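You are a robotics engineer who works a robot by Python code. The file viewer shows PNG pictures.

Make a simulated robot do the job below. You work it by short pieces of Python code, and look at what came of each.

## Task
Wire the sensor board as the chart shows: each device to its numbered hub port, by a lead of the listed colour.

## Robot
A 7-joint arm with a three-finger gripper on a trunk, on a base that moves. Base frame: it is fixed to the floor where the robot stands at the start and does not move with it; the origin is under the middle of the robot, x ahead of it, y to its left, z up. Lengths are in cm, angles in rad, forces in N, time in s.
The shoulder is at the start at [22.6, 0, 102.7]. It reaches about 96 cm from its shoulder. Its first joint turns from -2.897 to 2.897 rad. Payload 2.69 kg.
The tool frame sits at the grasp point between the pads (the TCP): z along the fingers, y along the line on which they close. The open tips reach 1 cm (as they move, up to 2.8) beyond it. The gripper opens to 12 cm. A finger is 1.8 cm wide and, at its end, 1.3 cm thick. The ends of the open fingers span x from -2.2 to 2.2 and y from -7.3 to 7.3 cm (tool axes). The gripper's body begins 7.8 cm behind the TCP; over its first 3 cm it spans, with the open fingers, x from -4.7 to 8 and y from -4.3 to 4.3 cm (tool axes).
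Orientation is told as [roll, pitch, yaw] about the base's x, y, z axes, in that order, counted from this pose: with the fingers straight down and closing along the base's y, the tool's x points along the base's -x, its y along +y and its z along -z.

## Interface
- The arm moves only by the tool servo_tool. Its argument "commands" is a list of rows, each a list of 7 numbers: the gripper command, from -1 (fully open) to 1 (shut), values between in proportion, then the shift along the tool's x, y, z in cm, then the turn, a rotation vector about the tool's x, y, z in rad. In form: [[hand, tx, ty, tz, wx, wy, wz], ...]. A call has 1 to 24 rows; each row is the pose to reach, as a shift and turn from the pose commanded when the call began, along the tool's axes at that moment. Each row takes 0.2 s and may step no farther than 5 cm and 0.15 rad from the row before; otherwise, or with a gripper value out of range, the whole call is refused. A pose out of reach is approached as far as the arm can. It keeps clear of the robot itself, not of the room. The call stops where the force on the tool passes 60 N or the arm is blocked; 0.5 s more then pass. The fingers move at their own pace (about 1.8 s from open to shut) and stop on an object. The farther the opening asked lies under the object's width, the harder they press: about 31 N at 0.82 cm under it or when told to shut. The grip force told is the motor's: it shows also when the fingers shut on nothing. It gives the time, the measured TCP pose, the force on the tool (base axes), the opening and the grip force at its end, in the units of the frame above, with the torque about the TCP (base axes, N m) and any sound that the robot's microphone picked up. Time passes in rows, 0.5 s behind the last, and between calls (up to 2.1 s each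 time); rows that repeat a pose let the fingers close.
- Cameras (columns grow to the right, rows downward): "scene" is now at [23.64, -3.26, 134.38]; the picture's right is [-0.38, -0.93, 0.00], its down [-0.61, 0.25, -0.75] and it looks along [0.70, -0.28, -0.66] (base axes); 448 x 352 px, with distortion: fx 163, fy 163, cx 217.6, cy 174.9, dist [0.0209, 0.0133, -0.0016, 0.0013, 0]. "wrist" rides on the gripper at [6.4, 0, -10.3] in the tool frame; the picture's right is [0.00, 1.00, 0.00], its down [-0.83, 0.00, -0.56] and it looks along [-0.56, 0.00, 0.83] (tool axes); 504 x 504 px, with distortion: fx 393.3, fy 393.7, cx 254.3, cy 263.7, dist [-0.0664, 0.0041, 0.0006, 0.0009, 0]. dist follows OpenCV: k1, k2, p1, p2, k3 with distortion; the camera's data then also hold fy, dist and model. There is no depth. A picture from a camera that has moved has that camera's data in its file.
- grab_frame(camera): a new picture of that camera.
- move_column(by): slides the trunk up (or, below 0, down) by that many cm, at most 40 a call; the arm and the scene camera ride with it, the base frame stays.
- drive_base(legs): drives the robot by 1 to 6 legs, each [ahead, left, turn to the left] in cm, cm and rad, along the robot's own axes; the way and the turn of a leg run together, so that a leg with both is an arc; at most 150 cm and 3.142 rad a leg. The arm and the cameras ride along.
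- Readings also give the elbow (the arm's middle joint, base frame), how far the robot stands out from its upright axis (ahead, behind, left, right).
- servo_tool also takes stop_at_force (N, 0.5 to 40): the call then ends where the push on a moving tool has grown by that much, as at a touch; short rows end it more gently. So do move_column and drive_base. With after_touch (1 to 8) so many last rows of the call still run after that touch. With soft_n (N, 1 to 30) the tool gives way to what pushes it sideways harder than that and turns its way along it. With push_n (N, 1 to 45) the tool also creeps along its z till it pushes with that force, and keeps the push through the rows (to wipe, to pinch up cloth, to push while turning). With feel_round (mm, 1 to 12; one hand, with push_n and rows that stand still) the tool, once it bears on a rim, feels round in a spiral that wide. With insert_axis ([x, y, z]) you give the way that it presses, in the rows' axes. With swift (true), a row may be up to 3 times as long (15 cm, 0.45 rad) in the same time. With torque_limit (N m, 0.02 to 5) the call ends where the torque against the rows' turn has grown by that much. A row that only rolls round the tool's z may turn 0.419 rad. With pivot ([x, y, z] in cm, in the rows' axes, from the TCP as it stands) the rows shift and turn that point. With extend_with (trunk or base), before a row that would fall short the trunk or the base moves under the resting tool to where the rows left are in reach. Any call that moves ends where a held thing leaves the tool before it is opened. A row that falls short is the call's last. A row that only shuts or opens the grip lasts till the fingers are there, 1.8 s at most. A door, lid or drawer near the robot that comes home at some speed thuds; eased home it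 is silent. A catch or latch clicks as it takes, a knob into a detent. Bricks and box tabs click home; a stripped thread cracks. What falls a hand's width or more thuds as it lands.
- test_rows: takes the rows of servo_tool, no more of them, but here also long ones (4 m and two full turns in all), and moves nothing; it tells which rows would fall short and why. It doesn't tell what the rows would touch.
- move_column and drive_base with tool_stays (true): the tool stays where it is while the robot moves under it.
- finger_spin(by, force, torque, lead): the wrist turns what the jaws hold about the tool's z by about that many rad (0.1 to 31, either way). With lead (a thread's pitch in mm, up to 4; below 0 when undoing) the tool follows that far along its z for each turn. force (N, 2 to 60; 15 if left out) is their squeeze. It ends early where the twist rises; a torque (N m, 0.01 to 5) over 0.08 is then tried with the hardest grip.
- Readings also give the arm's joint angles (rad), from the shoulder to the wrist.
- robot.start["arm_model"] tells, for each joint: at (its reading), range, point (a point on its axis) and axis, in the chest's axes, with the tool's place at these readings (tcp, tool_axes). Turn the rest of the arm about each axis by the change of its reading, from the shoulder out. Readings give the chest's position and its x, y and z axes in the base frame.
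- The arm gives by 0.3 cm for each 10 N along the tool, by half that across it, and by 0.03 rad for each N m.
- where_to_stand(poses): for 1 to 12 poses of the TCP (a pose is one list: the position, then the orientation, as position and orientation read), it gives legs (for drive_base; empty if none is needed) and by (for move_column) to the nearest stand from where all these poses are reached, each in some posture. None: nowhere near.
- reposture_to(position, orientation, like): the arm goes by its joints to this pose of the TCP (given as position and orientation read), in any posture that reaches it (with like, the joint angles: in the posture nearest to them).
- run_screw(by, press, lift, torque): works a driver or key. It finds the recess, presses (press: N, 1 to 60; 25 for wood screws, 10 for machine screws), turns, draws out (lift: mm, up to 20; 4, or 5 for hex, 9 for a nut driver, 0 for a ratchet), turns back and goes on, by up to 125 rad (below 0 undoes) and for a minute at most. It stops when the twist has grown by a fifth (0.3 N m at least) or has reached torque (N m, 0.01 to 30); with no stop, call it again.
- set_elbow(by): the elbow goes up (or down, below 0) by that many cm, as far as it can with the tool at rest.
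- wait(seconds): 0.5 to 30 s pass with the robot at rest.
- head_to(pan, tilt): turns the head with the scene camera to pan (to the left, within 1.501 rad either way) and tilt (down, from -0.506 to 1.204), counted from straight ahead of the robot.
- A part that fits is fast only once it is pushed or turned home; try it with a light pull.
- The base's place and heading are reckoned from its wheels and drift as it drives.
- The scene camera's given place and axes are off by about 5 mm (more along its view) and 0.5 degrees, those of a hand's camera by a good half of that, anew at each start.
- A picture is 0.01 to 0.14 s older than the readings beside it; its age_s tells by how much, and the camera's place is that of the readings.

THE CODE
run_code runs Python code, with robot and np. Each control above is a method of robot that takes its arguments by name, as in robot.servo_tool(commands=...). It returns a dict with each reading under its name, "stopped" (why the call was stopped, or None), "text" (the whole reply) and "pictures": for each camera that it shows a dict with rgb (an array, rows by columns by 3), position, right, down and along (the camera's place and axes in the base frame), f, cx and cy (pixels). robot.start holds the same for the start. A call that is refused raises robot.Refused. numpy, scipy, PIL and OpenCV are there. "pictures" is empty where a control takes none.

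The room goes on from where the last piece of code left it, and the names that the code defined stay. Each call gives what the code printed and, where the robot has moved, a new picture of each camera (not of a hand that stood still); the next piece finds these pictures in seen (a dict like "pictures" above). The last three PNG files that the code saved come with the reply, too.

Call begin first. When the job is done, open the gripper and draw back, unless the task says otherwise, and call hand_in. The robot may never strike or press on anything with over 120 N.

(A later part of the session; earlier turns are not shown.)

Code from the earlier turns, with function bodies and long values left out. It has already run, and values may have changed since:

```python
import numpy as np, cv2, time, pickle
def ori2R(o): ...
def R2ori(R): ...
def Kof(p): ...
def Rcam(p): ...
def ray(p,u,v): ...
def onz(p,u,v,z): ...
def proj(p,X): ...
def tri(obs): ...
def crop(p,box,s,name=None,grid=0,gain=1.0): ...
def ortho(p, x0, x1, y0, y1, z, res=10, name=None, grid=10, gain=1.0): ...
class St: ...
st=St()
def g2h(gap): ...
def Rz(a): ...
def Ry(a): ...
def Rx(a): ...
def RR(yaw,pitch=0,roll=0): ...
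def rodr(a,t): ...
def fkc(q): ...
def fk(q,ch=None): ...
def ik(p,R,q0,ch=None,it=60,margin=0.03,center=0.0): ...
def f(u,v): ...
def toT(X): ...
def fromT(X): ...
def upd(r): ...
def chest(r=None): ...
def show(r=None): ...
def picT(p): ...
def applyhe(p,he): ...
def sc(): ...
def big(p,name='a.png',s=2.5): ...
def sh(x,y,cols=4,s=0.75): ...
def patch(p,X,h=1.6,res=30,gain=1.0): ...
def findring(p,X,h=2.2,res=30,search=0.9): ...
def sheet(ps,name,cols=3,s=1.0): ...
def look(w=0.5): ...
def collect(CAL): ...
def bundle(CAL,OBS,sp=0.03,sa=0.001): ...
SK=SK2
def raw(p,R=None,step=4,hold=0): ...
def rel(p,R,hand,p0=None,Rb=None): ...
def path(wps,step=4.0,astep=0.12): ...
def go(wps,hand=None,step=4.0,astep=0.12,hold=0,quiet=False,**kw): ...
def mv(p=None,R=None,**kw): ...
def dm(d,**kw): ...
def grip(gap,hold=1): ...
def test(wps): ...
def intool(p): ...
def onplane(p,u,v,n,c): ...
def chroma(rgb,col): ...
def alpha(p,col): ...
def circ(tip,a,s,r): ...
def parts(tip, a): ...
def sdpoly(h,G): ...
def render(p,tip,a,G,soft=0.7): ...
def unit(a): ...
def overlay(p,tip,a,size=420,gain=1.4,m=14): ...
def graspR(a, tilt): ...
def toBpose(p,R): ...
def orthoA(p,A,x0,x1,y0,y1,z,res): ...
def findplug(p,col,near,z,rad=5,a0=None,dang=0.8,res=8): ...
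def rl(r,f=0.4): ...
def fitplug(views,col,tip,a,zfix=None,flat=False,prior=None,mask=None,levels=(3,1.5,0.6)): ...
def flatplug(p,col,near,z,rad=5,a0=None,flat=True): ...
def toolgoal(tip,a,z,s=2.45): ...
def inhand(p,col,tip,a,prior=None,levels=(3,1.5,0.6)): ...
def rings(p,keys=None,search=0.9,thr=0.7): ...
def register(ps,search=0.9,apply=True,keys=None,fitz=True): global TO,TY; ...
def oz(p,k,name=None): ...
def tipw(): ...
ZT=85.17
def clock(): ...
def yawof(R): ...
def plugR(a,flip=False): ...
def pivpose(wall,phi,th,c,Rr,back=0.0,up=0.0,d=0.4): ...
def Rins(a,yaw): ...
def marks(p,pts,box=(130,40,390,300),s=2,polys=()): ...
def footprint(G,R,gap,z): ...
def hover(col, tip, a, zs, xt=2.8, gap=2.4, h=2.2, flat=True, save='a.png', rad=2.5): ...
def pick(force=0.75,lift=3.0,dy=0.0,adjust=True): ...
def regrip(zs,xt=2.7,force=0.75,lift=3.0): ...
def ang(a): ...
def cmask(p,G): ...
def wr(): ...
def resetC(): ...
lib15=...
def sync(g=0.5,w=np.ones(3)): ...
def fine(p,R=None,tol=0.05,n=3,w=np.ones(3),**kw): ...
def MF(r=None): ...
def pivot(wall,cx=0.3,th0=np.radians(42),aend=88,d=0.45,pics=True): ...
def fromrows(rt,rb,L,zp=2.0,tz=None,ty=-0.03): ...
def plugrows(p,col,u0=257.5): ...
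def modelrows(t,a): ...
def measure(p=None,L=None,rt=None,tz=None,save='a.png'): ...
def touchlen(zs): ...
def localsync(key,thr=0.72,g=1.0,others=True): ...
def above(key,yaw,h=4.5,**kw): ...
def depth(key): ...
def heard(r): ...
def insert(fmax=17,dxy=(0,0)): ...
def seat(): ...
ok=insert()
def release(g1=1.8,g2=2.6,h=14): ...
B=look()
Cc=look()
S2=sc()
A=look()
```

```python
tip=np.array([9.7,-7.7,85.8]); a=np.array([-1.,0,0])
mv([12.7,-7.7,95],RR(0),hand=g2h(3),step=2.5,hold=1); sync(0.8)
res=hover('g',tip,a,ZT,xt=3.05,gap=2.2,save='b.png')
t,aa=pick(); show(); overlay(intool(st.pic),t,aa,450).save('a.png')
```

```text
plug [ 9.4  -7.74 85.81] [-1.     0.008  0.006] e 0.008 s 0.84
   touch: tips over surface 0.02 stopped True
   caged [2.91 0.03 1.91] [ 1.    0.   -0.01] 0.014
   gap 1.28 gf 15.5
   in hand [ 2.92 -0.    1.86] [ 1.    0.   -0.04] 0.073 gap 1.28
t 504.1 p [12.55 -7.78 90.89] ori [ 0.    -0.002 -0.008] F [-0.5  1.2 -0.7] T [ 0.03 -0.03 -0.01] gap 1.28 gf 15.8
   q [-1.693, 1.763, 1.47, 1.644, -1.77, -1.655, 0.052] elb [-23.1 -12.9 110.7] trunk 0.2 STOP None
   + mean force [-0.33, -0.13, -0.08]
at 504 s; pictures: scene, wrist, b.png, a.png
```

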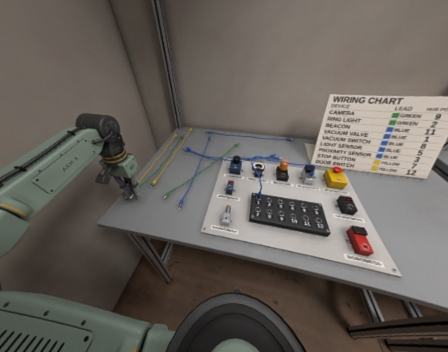

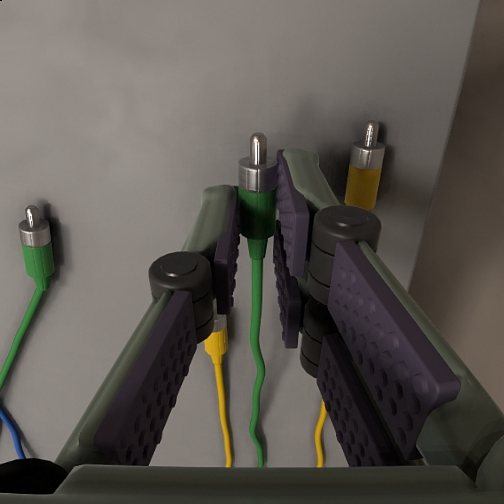

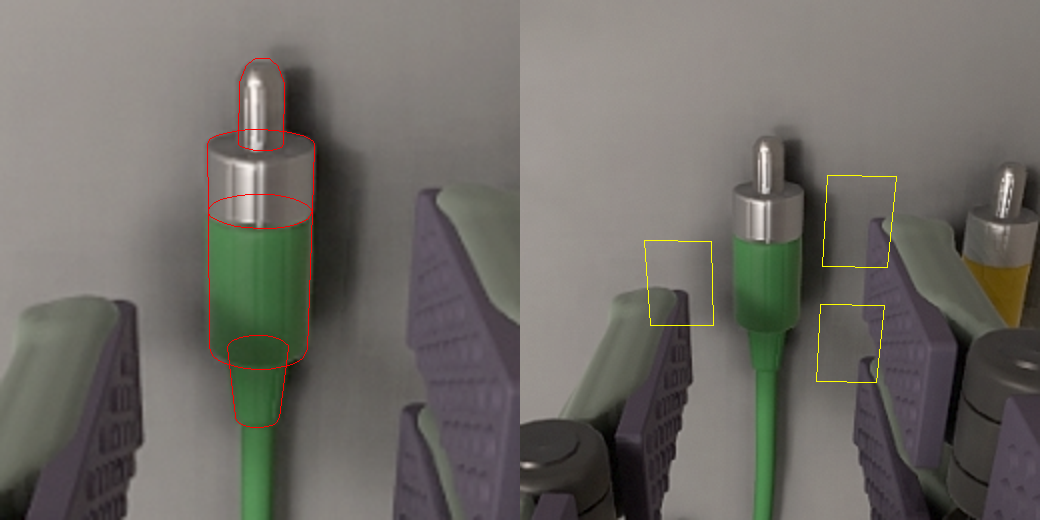

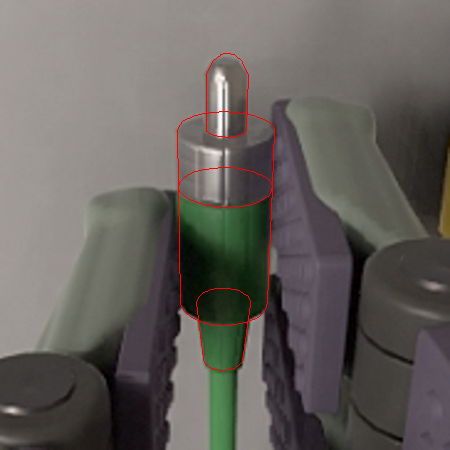

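```python
wp=[([18,-7.7,104],RR(0,-0.2)),([24,-7.7,120],RR(0,-0.55)),([25,-9,132],RR(0,-0.8)),([5,-21,132],RR(0,-0.8))]
test(wp); r=go(wp,step=2); upd(robot.wait(seconds=1.5)); show()
upd(robot.head_to(pan=0.35,tilt=0.6)); S2=sc(); crop(S2,(110,20,330,280),4,'a.png',20)
```

```text
every row is in reach
t 514.0 p [  4.95 -20.92 131.92] ori [ 0.    -0.803  0.002] F [ 0.3  0.2 -0.2] T [-0.    0.01  0.03] gap 1.28 gf 15.8
   q [-1.827, 1.871, 0.442, 1.674, -2.004, -1.785, -0.244] elb [-29.1 -15.5 117.2] trunk 0.2 STOP None
   + mean force [0.02, -0.07, -0.46]
at 516 s; pictures: scene, wrist, a.png
```

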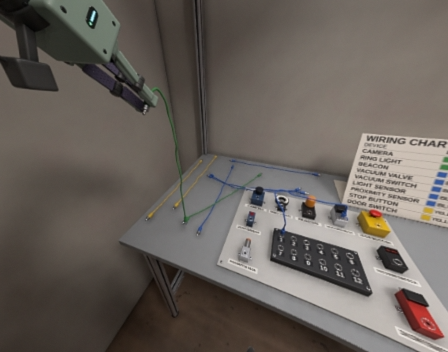

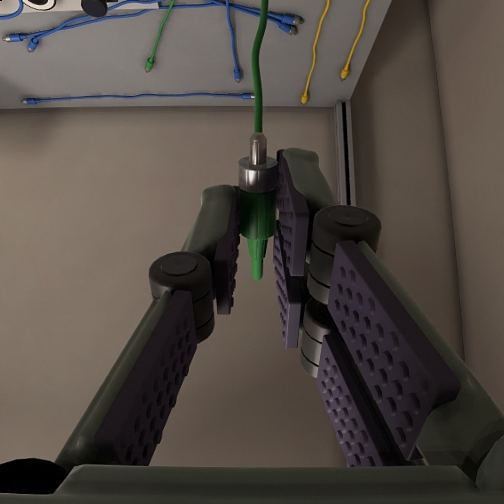

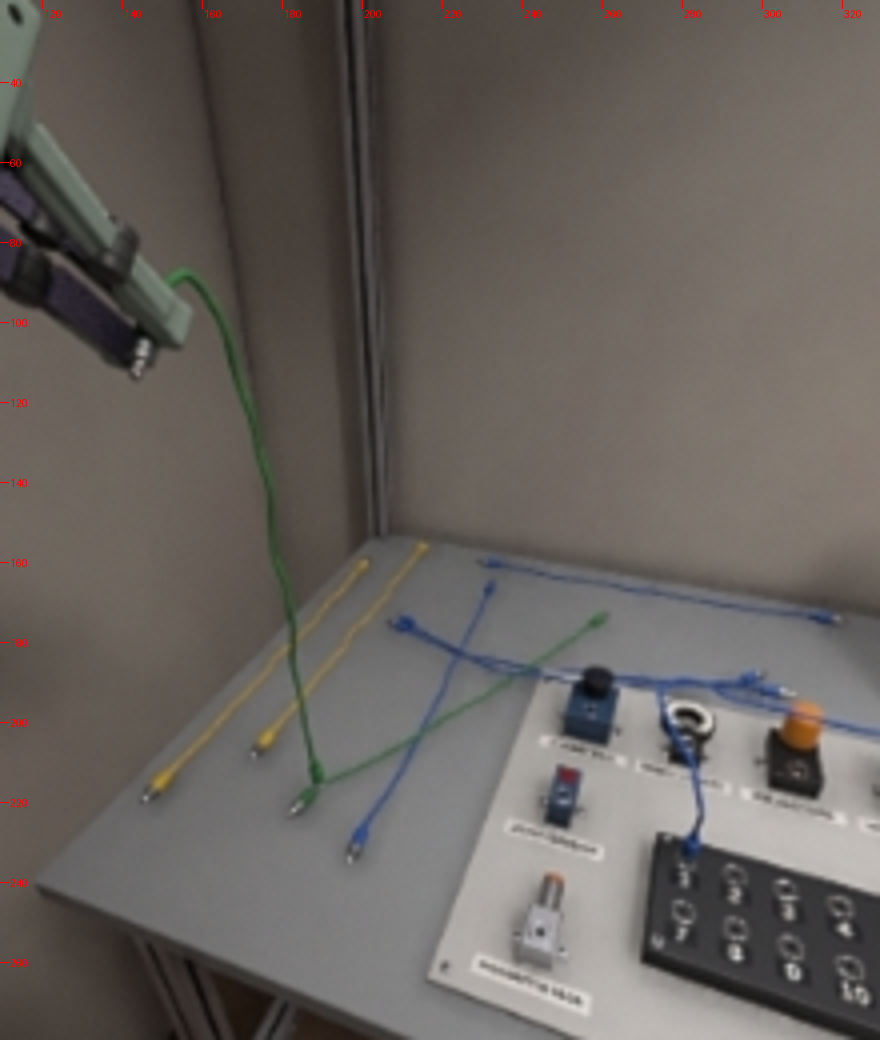

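```python
print(onplane(S2,189,217,[0,1,0],-21))
WL=(np.array([26.05,-41.85,88.9]),0.0)
t,aa=st.H; cx=0.7; c=[cx,0,t[2]-aa[2]*(t[0]-cx)]; Rr=t[0]-0.275-cx; th0=np.radians(42)
G,Rg=pivpose(WL,th0,th0,c,Rr,0.6,3.0)
wp=[([0,-27,132],RR(0,-0.8)),([1,-28,126.5],RR(0,-0.8)),([12,-34,117],RR(0,-0.6)),([22,-39,105],RR(0,-0.5)),(G+[-1,1,4],Rg),(G,Rg)]
test(wp); r=go(wp,step=1.5,hold=1); show(); A=look()
S2=sc(); crop(S2,(150,140,330,300),5,'b.png'); marks(A,[WL[0]]).save('a.png')
```

```text
[ 13.673 -21.     90.102]
every row is in reach
t 527.6 p [ 27.7  -41.94  94.7 ] ori [-0.004 -0.73   0.004] F [-0.4 -0.1  0.1] T [ 0.   -0.02 -0.02] gap 1.28 gf 15.7
   q [-1.346, 1.716, 1.361, 2.306, -1.196, -1.229, -1.066] elb [-11.  -14.1 109.5] trunk 0.2 STOP None
   + ok True
at 528 s; pictures: scene, wrist, b.png, a.png
```

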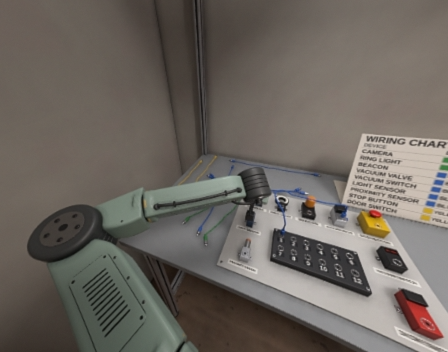

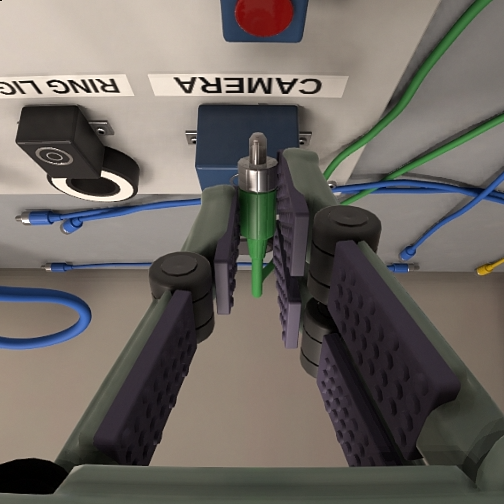

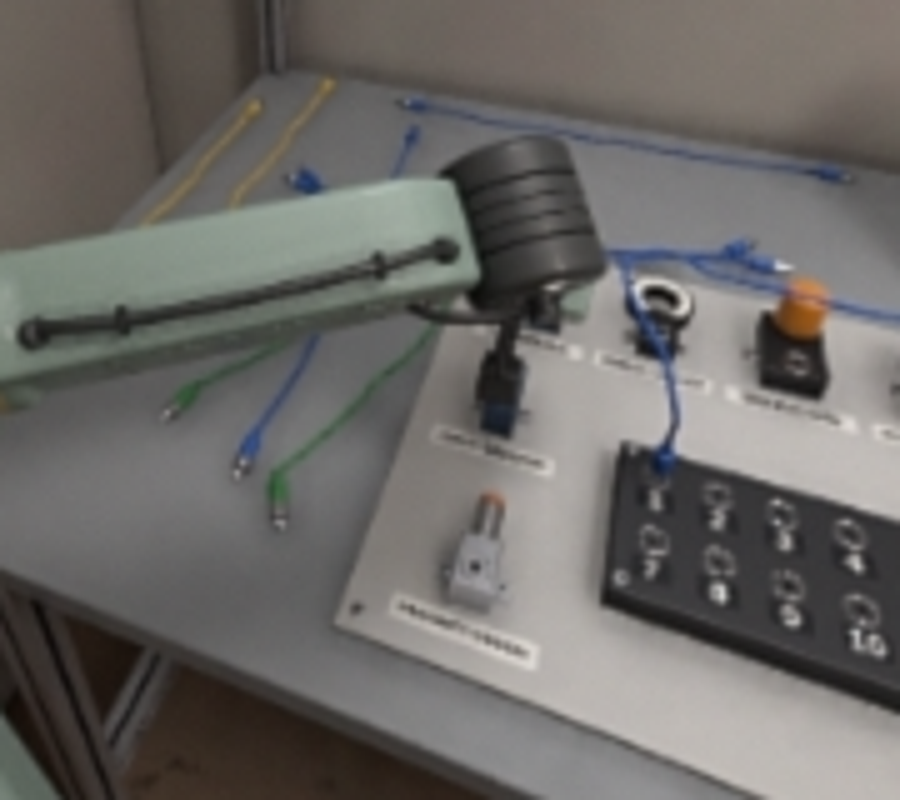

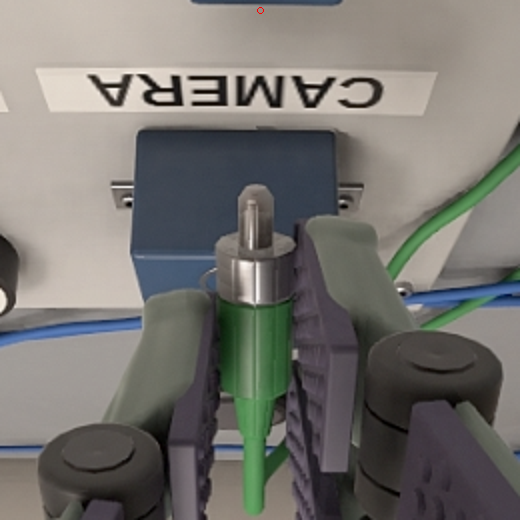

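```python
lib19=lib15[lib15.index('def pivot'):].replace('cx=0.3','cx=0.7').replace('aend=88','aend=85').replace('back=-0.1*f-0.15','back=-0.12+0.1*f').replace('st.seq=seq','st.seq=seq; st.L=t[0]-cx+0.05')
open('lib19.py','w').write(lib19); exec(lib19)
sync(0.7); WL=(np.array([26.05,-41.85,88.85]),0.0)
seq=pivot(WL); mv([29,-41.85,96],hold=1); mv([17,-46,96],step=1.5,hold=1); t,a=measure(save='b.png'); print('pinx',st.pinx)
sheet([crop(p,(190,90,330,280),2.0,None,0,1.4) for p in (seq+[st.pic])[-6:]],'a.png',6)
```

```text
piv 0.2 F [ 6.1 -0.8 -1.3] gap 1.28
   piv 0.45 F [ 8.1  0.  -1.6] gap 1.3
   piv 0.72 F [ 3.   0.1 -0.1] gap 1.25
   piv 1.0 F [ 3.4 -0.7  1. ] gap 1.25
   measure rows 202.3 169.7 uc 257.7 tip [ 0.97 -0.    4.26] ang 85.5 pivot x 0.8 gap 1.25
pinx 0.9419679020931094
at 545 s; pictures: scene, wrist, b.png, a.png
```

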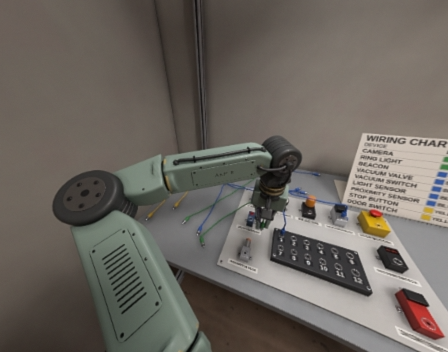

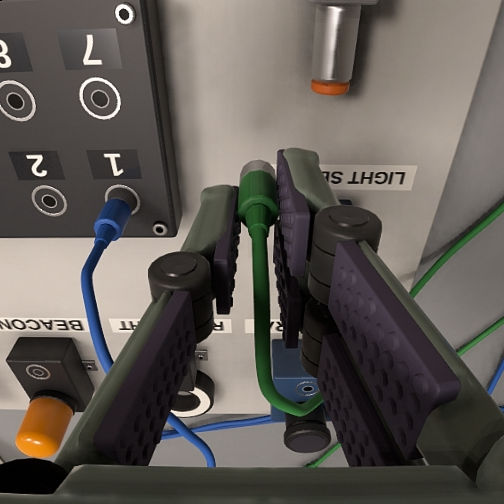

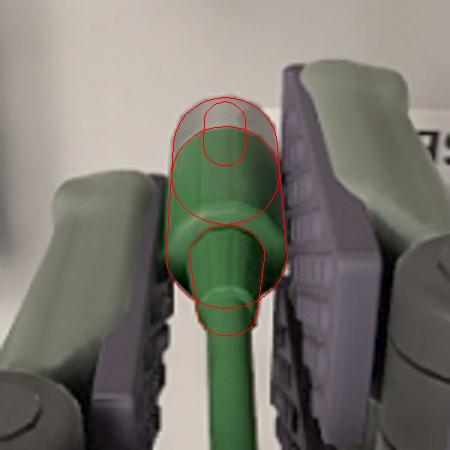

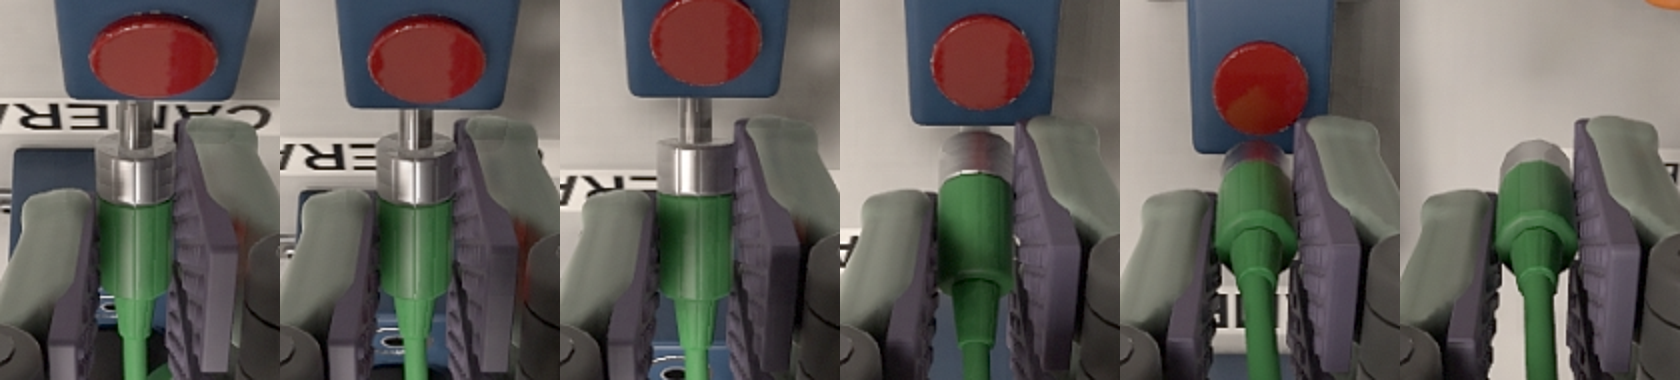

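```python
go([([17,-46,104],RR(0)),([19,-56.6,104],RR(0))],step=2)
above('p2',0.0,step=1.0,stop_at_force=7); show(); p=look(); measure(p,save=None)
marks(p,[SK['p2']],box=(110,20,400,400),s=1.8).save('a.png')
```

```text
rings {'p2': np.float64(0.98), 'p3': np.float64(0.99), 'p4': np.float64(0.99)} off [-0.03  0.05  0.  ] corr [-0.09  0.03  0.05]
   rings {'p2': np.float64(0.98), 'p3': np.float64(0.99), 'p4': np.float64(0.99)} off [-0.07  0.03  0.  ] corr [ 0.03  0.02 -0.02]
t 551.2 p [ 20.41 -56.55  97.15] ori [-0.003 -0.086 -0.003] F [-1.1 -0.2 -0.4] T [0.03 0.03 0.05] gap 1.25 gf 16.8
   q [-0.871, 1.925, 1.314, 2.005, -1.923, -1.604, -1.176] elb [  1.5 -24.5 116.7] trunk 0.2 STOP None
   + ok True
   measure rows 202.3 169.9 uc 257.5 tip [ 0.96 -0.01  4.26] ang 85.7 pivot x 0.79 gap 1.25
at 552 s; pictures: scene, wrist, a.png
```

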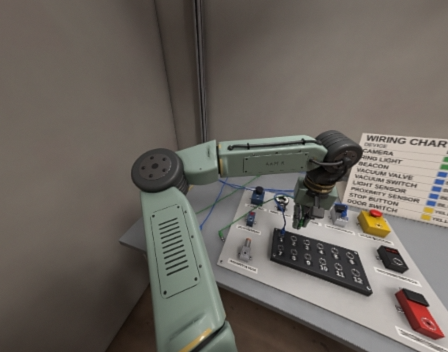

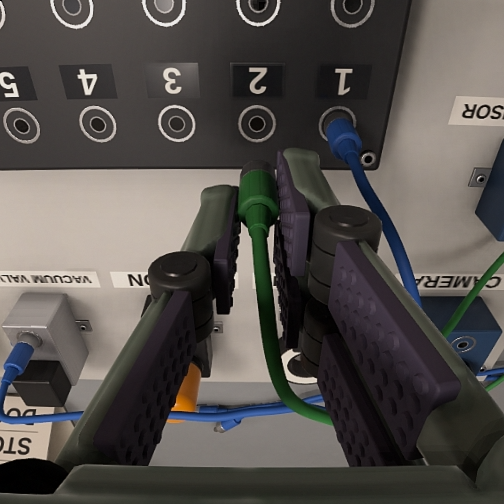

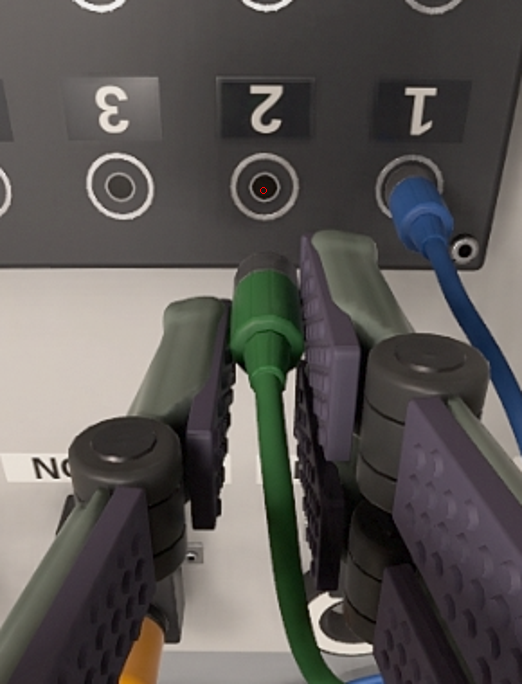

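```python
def release(g1=1.8,g2=2.6,h=14):
    grip(g1,hold=1); r=dm([0,0,3.5],step=0.5,stop_at_force=6)
    if r['ok']: grip(g2); r=dm([0,0,h-3.5],step=0.5,stop_at_force=6)
    return r['ok']
ok=insert()
if ok and seat():
    if release():
        A=look(); go([([18,-38,106],RR(0,0.1))],hand=-1,step=2.5); B=look(); big(B,'b.png',1.8)
sheet([crop(p,(170,100,350,280),2.5,None,0,1.4) for p in (st.pre,st.post)],'a.png',2)
```

```text
rings {'p3': np.float64(0.98), 'p4': np.float64(0.98)} off [-0.09  0.05  0.  ] corr [ 0.08  0.03 -0.15]
   SOUND heard snap
   depth,Fz,Fxy [(-0.33, -0.2, 0.4), (-0.12, -0.4, 0.4), (0.17, -0.3, 0.2), (0.21, 0.9, 1.3), (0.35, 3.0, 0.5), (0.5, 4.3, 1.3), (0.55, 6.6, 2.2), (0.61, 10.5, 3.1), (0.96, 7.9, 3.4), (1.11, 8.5, 3.7)] snap True
   pressed [-0.8  3.8 14. ] depth 1.06
   pulled [-0.3 -0.3 -3.1] depth 1.06
at 583 s; pictures: scene, wrist, b.png, a.png
```

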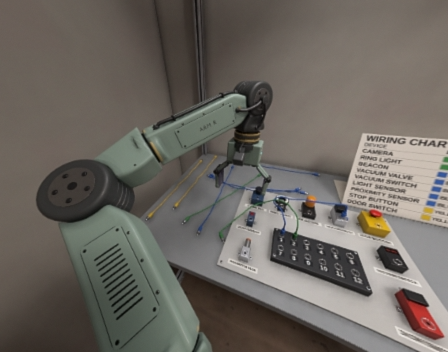

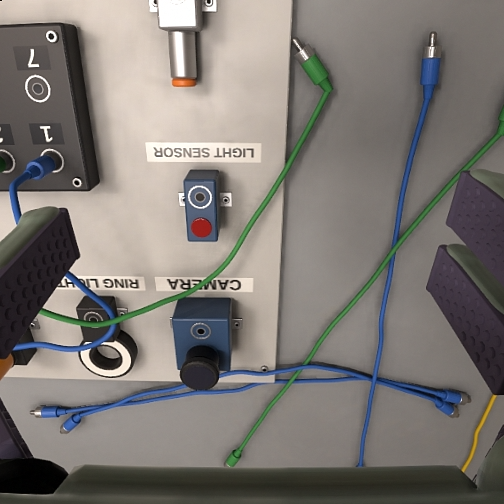

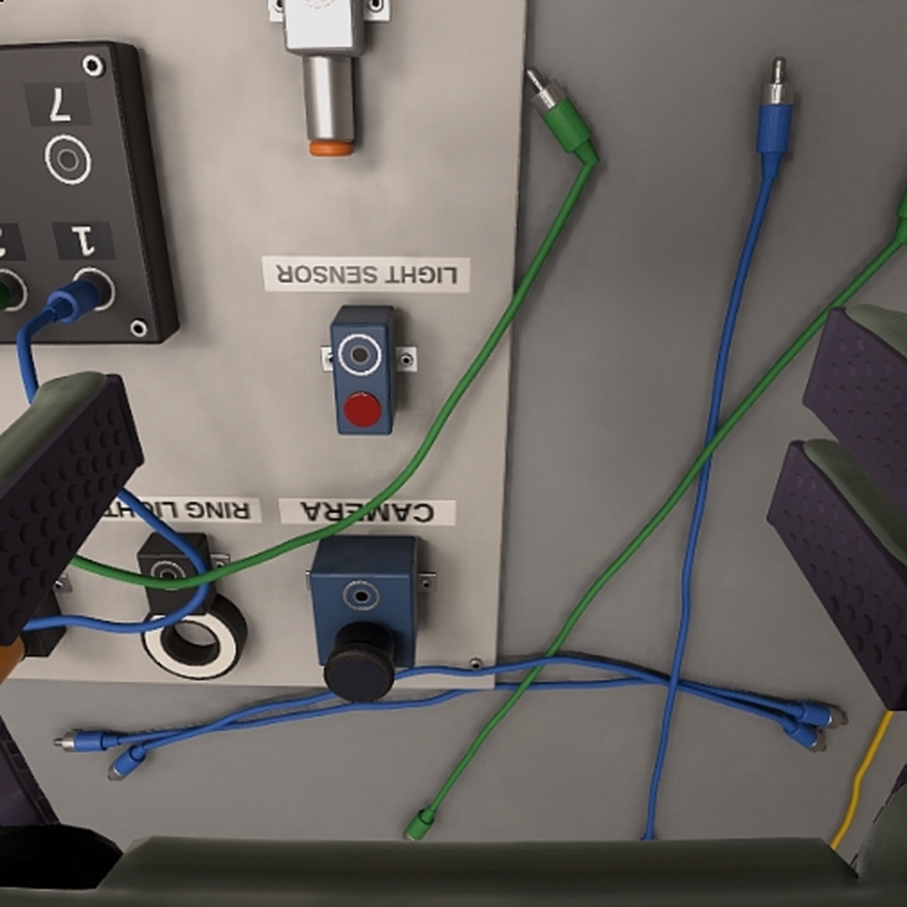

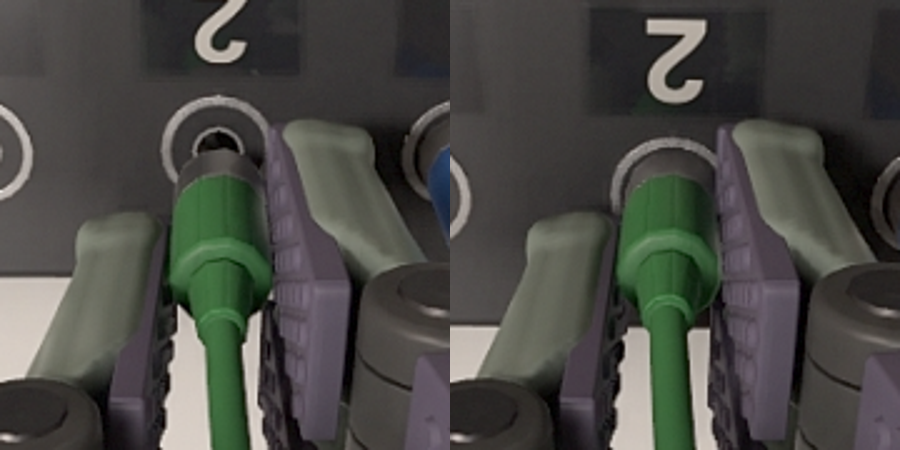

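```python
tip,a,e,s_=flatplug(B,'g',[14,-33],85.8,rad=2.5); print(tip,a,e,s_)
mv([16,-33,97],plugR(a),hand=g2h(3),step=2,hold=1); sync(0.7)
res=hover('g',tip,a,ZT,xt=3.1,gap=1.7)
```

```text
[ 11.64  -35.124  85.799] [-0.789 -0.614  0.   ] 0.108534163687954 0.7099750712170579
   plug [ 11.77 -35.21  85.79] [-0.782 -0.624  0.002] e 0.11 s 0.73
at 586 s; pictures: scene, wrist, a.png
```

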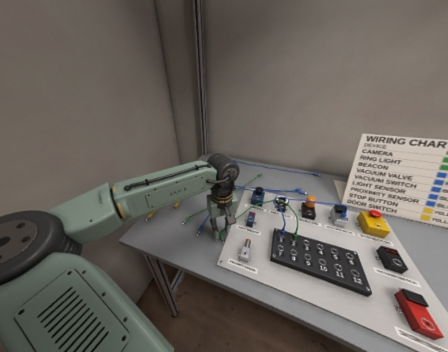

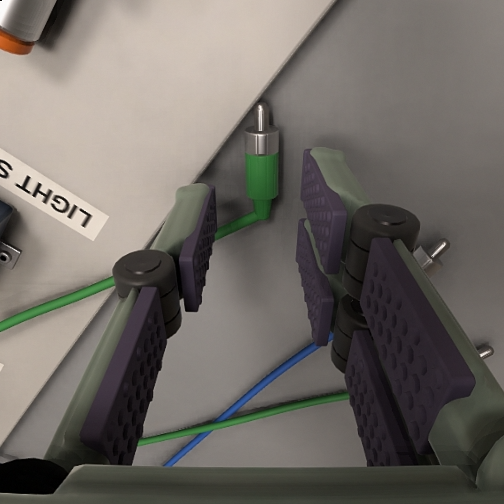

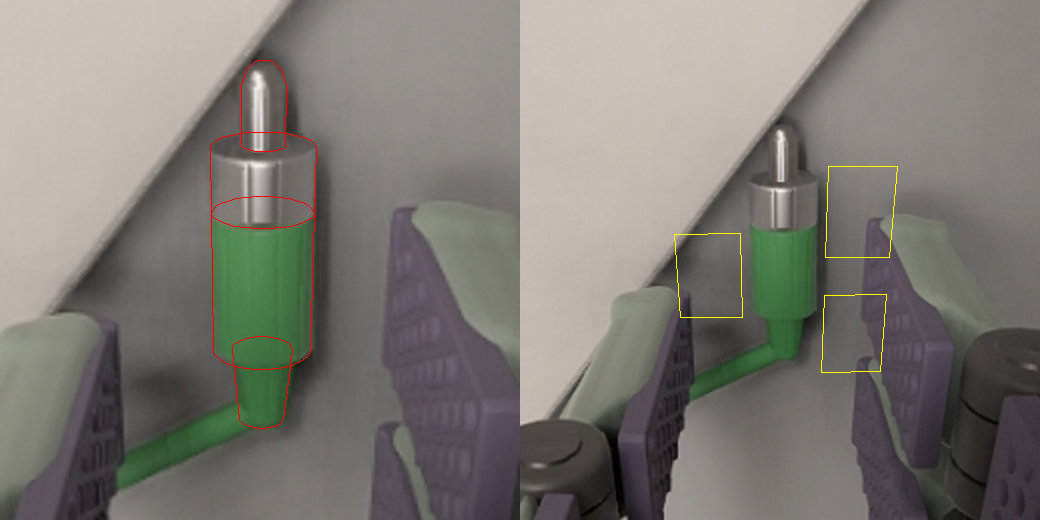

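```python
col,tip,a,zs,xt,gap=st.plug; st.plug=(col,tip,a,zs,3.3,1.75)
t,aa=pick(dy=0.15,adjust=False,lift=2.5); show(); overlay(intool(st.pic),t,aa,450).save('a.png')
```

```text
touch: tips over surface 0.04 stopped True
   gap 1.29 gf 17.2
   in hand [ 3.48 -0.06  1.91] [ 1.   -0.01 -0.02] 0.098 gap 1.29
t 593.5 p [ 14.11 -32.85  90.36] ori [-0.    -0.     0.676] F [-0.5  0.5  0. ] T [0.06 0.01 0.02] gap 1.29 gf 17.2
   q [-1.504, 1.826, 1.412, 2.147, -1.871, -1.562, -1.323] elb [-16.6 -13.7 113.2] trunk 0.1 STOP None
   + mean force [-0.05, 0.2, -0.18]
at 594 s; pictures: scene, wrist, a.png
```

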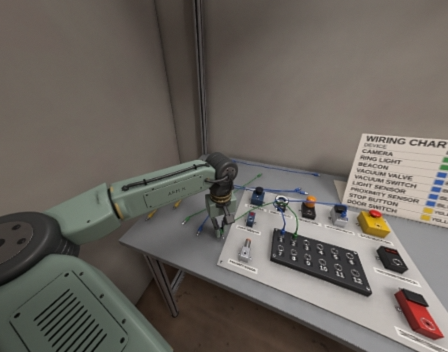

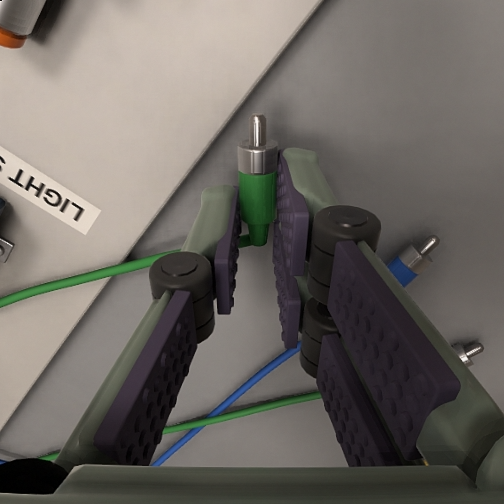

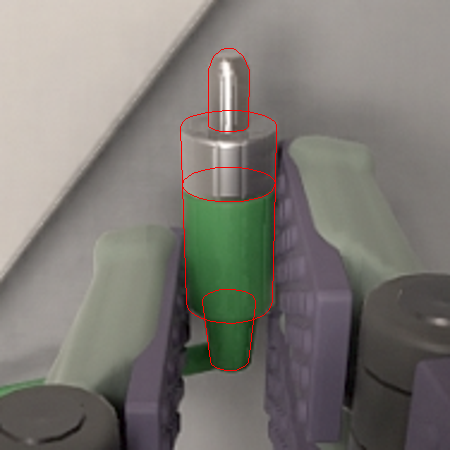

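```python
go([([13,-30.5,90.5],RR(0.1)),([8,-30,90.5],RR(-0.6)),([9,-30,90],RR(-0.35))],step=1,astep=0.08); A=look()
t,aa=regrip(ZT,xt=2.95,lift=3); show()
sheet([A,st.pic],'a.png',2)
```

```text
touch: tips over surface 0.06 stopped True
   caged [3.39 0.17 1.96] [ 1.    0.07 -0.01] 0.008
   caged [2.93 0.13 2.01] [ 1.    0.07 -0.01] 0.007
   gap 1.28 gf 16.7
   in hand [ 2.97 -0.06  1.99] [ 1.   -0.01 -0.03] 0.023 gap 1.28
t 610.4 p [  8.65 -29.63  90.83] ori [-0.003  0.003 -0.348] F [0.2 0.7 0.4] T [-0.02  0.03  0.02] gap 1.28 gf 17.4
   q [-1.669, 1.682, 1.302, 2.25, -1.833, -1.707, -0.253] elb [-22.4 -12.4 108.4] trunk 0.0 STOP None
   + mean force [-0.05, 0.07, -0.25]
at 610 s; pictures: scene, wrist, a.png
```

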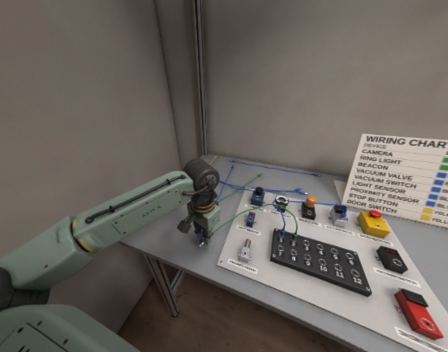

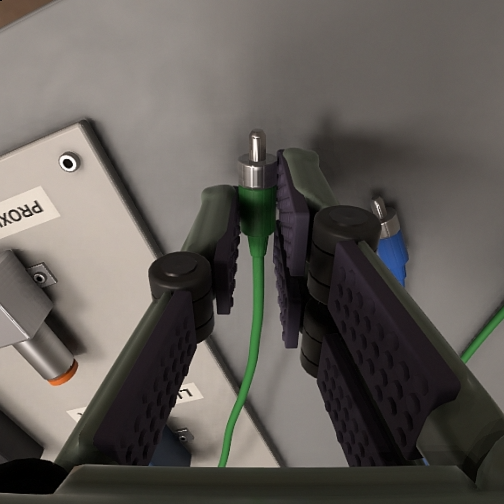

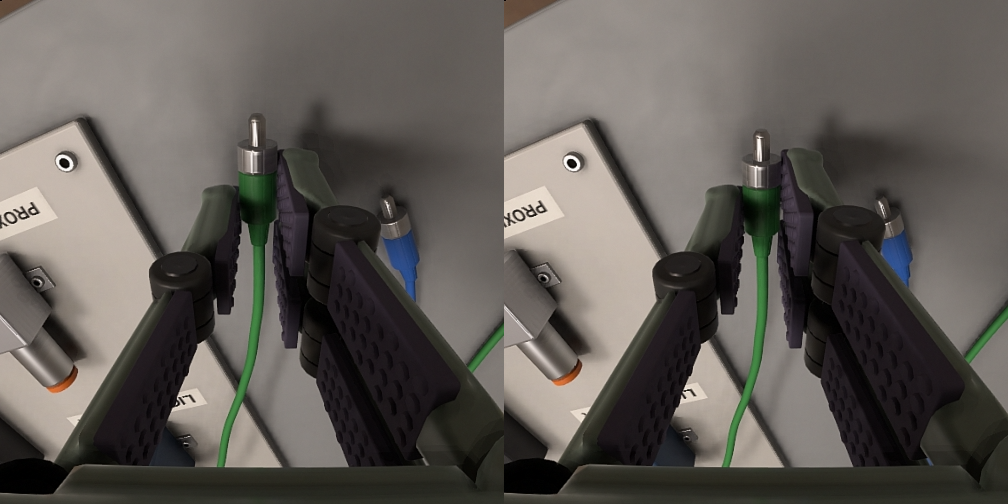

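```python
def towall(wall,via,cx=0.7,th0=np.radians(42),step=1.5):
    t,aa=st.H; c=[cx,0,t[2]-aa[2]*(t[0]-cx)]; Rr=t[0]-0.275-cx
    G,Rg=pivpose(wall,th0,th0,c,Rr,0.6,2.5); r=go(via+[(G+[0,0,3],Rg)],step=step,astep=0.1)
    if r['ok']: r=mv(G,Rg,step=0.5,stop_at_force=7,hold=1); st.pic=sync(0.7)
    return r['ok']
ok=towall(WL,[([12,-31,98],RR(-0.2)),([22,-38,101],RR(0,-0.3))]); A=st.pic
if ok:
    seq=pivot(WL); mv([28.5,-41.85,97],hold=1); t,a=measure(save='b.png'); print('pinx',st.pinx)
    sheet([A,st.pic],'a.png',2)
```

```text
piv 0.2 F [ 8.4 -1.9  0.5] gap 1.28
   piv 0.45 F [10.  -0.2  0.4] gap 1.28
   piv 0.72 F [ 3.9 -0.1  0.6] gap 1.28
   piv 1.0 F [ 4.   0.  -0.6] gap 1.28
   measure rows 201.6 169.6 uc 257.7 tip [ 0.94 -0.    4.31] ang 86.0 pivot x 0.78 gap 1.28
pinx 0.9300638114838156
at 630 s; pictures: scene, wrist, b.png, a.png
```

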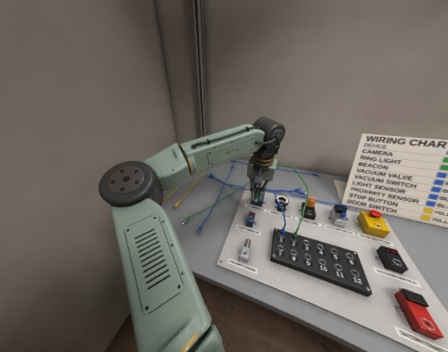

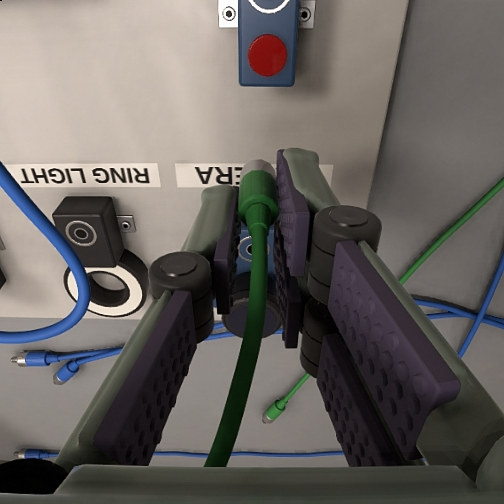

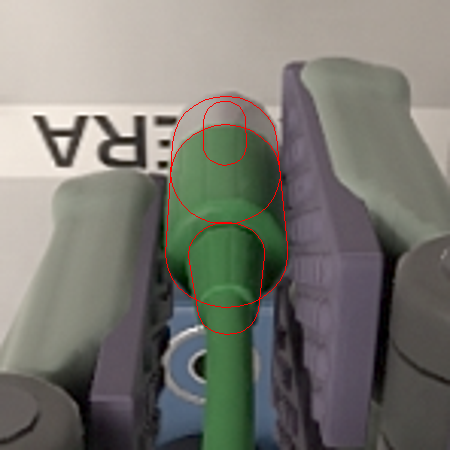

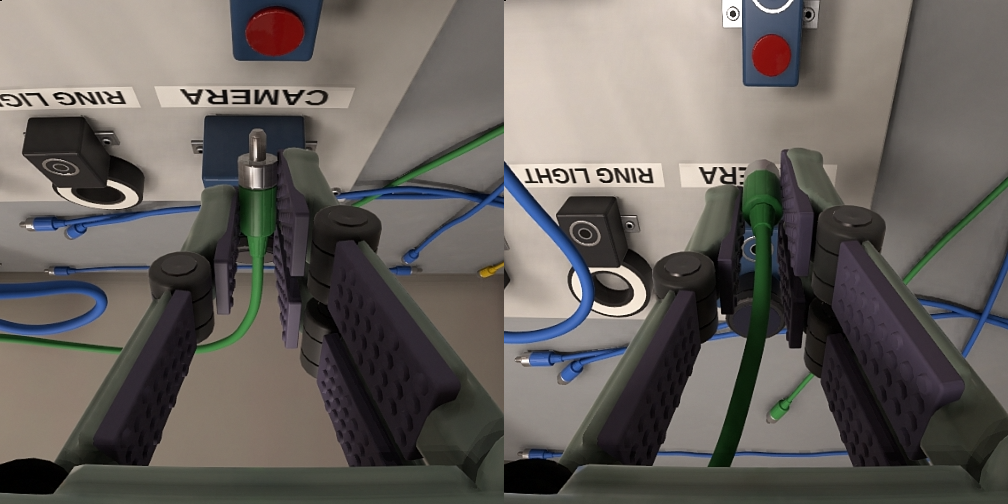

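```python
st.L-=0.12; t,a=measure(st.pic,save=None); Rg=Rins(a,0)
go([([28.5,-42,104],Rg),([29,-53.6,104],Rg)],step=1.5,hold=1); A=look()
fp=footprint(np.array([29,-53.6,0]),Rg,1.3,96.3)
marks(A,[SK['ring']],box=(0,0,504,504),s=1.5,polys=fp).save('a.png')
S2=sc(); crop(S2,(220,130,370,280),5,'b.png')
```

```text
measure rows 201.6 169.6 uc 257.7 tip [ 0.97 -0.01  4.19] ang 86.4 pivot x 0.84 gap 1.28
at 634 s; pictures: scene, wrist, a.png, b.png
```

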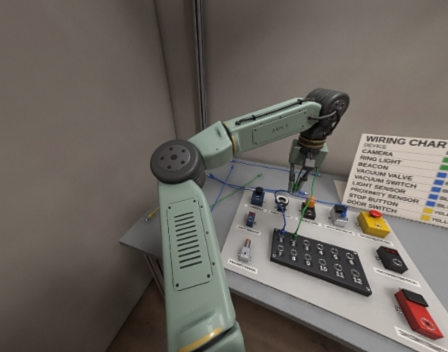

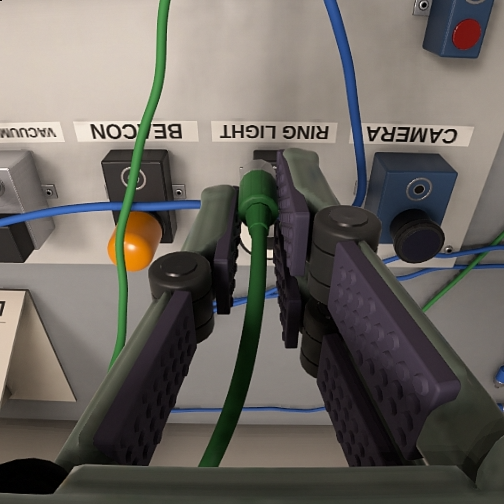

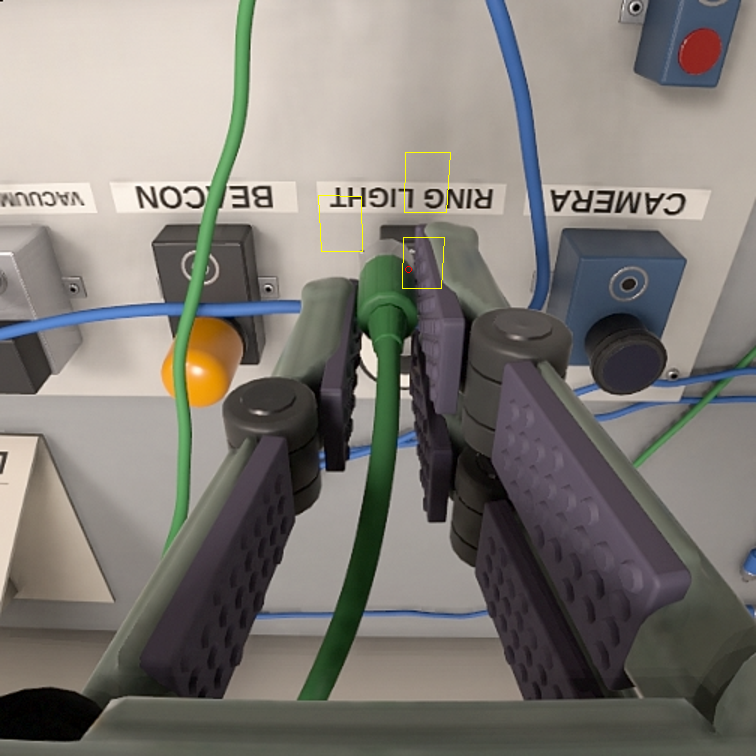

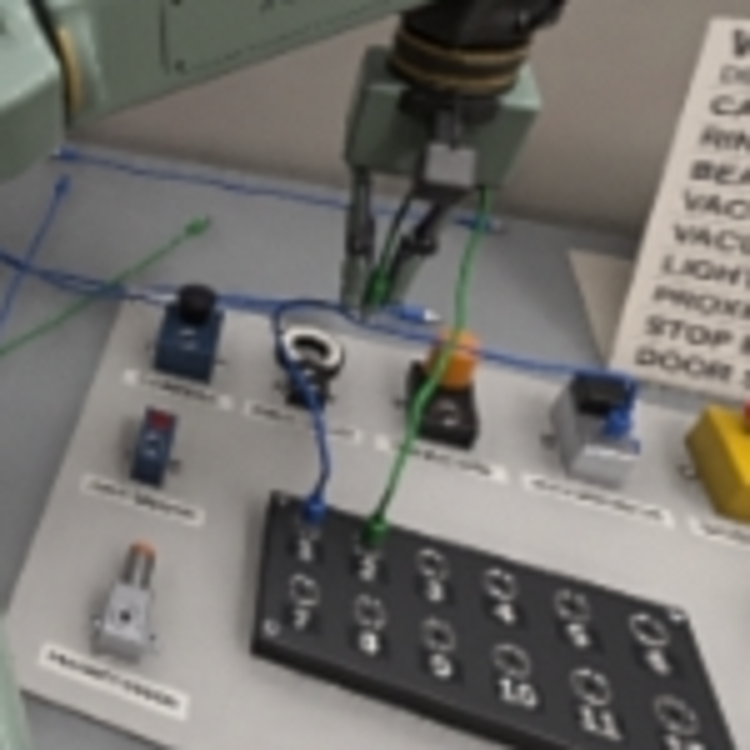

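```python
r=mv([29,-53.6,96],Rg,step=0.5,stop_at_force=6); print(r['ok'])
r=above('ring',0.45,h=3.6,step=0.5,astep=0.05,stop_at_force=6); show(); p=look(); 
marks(p,[SK['ring']],box=(0,0,504,504),s=1.5).save('a.png')
S2=sc(); crop(S2,(220,130,370,280),5,'b.png')
```

```text
True
   rings {'ring': np.float64(0.88)} off [-0.04 -0.04  0.  ] corr [ 0.02 -0.24 -0.07]
   rings {'ring': np.float64(0.89)} off [-0.13 -0.04  0.  ] corr [ 0.01 -0.05  0.11]
t 641.2 p [ 34.85 -52.15  96.11] ori [-0.002 -0.059  0.452] F [-0.5 -2.8 -1.2] T [-0.03 -0.01  0.01] gap 1.28 gf 17.3
   q [-0.682, 1.894, 1.506, 1.478, -1.833, -1.642, -1.255] elb [  6.4 -29.2 115.1] trunk 0.0 STOP None
   + ok True
at 642 s; pictures: scene, wrist, a.png, b.png
```

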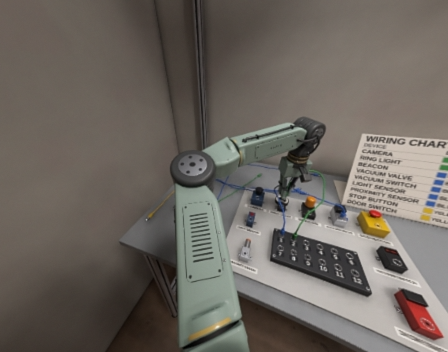

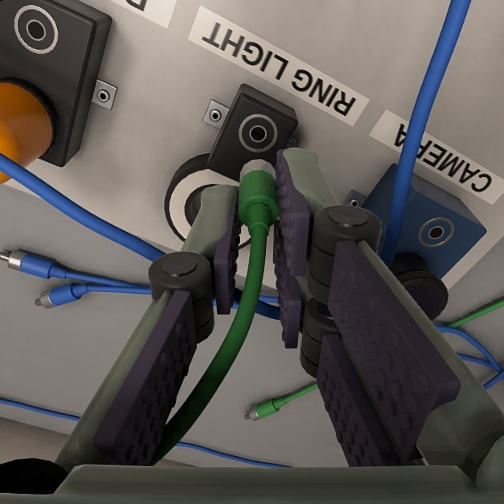

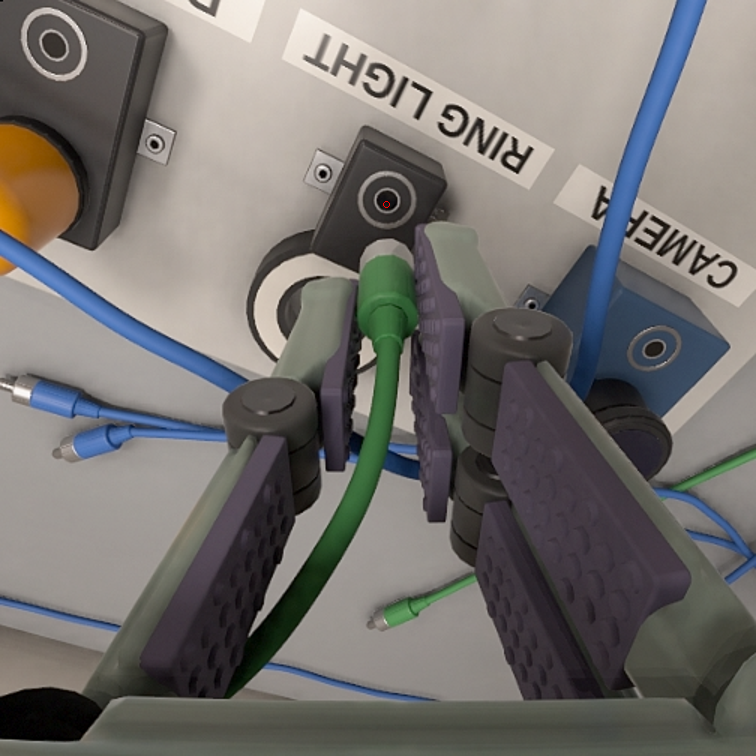

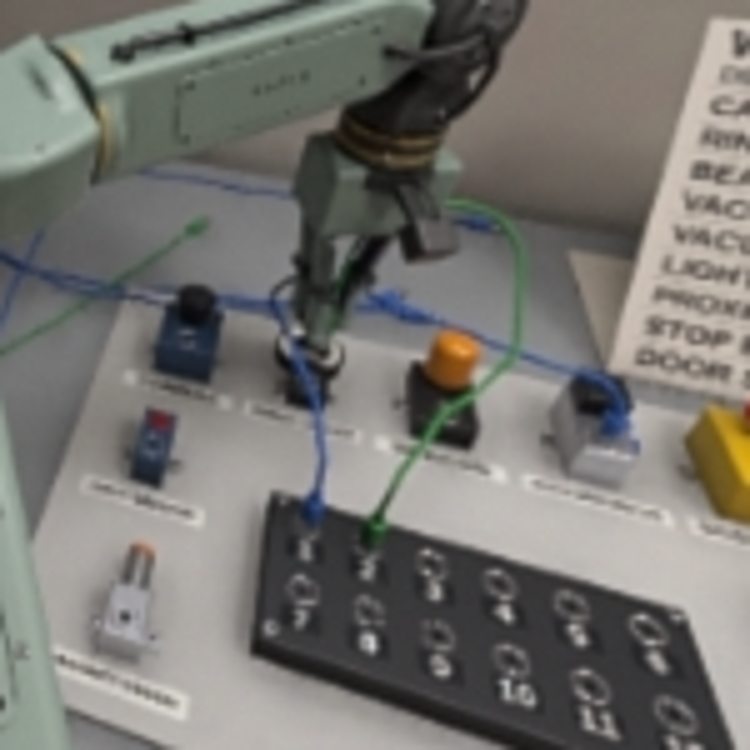

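```python
ims=[]
for yw in (-0.7,):
    r=above('ring',yw,h=3.6,step=0.5,astep=0.08,stop_at_force=6); ims.append(crop(sc(),(220,130,370,280),5))
show(); sheet(ims,'b.png',1)
```

```text
rings {'ring': np.float64(0.81)} off [-0.13  0.16  0.  ] corr [-0.1   0.09  0.1 ]
   rings {'ring': np.float64(0.79)} off [0.02 0.15 0.  ] corr [-0.   -0.02 -0.  ]
t 645.9 p [ 34.89 -52.7   96.  ] ori [ 0.006 -0.062 -0.699] F [-1.9  0.6 -2.1] T [-0.04  0.01  0.02] gap 1.31 gf 17.5
   q [-0.686, 1.799, 1.412, 1.482, -1.777, -1.686, -0.122] elb [  7.2 -28.6 112.3] trunk 0.0 STOP None
   + ok True
at 646 s; pictures: scene, wrist, b.png
```

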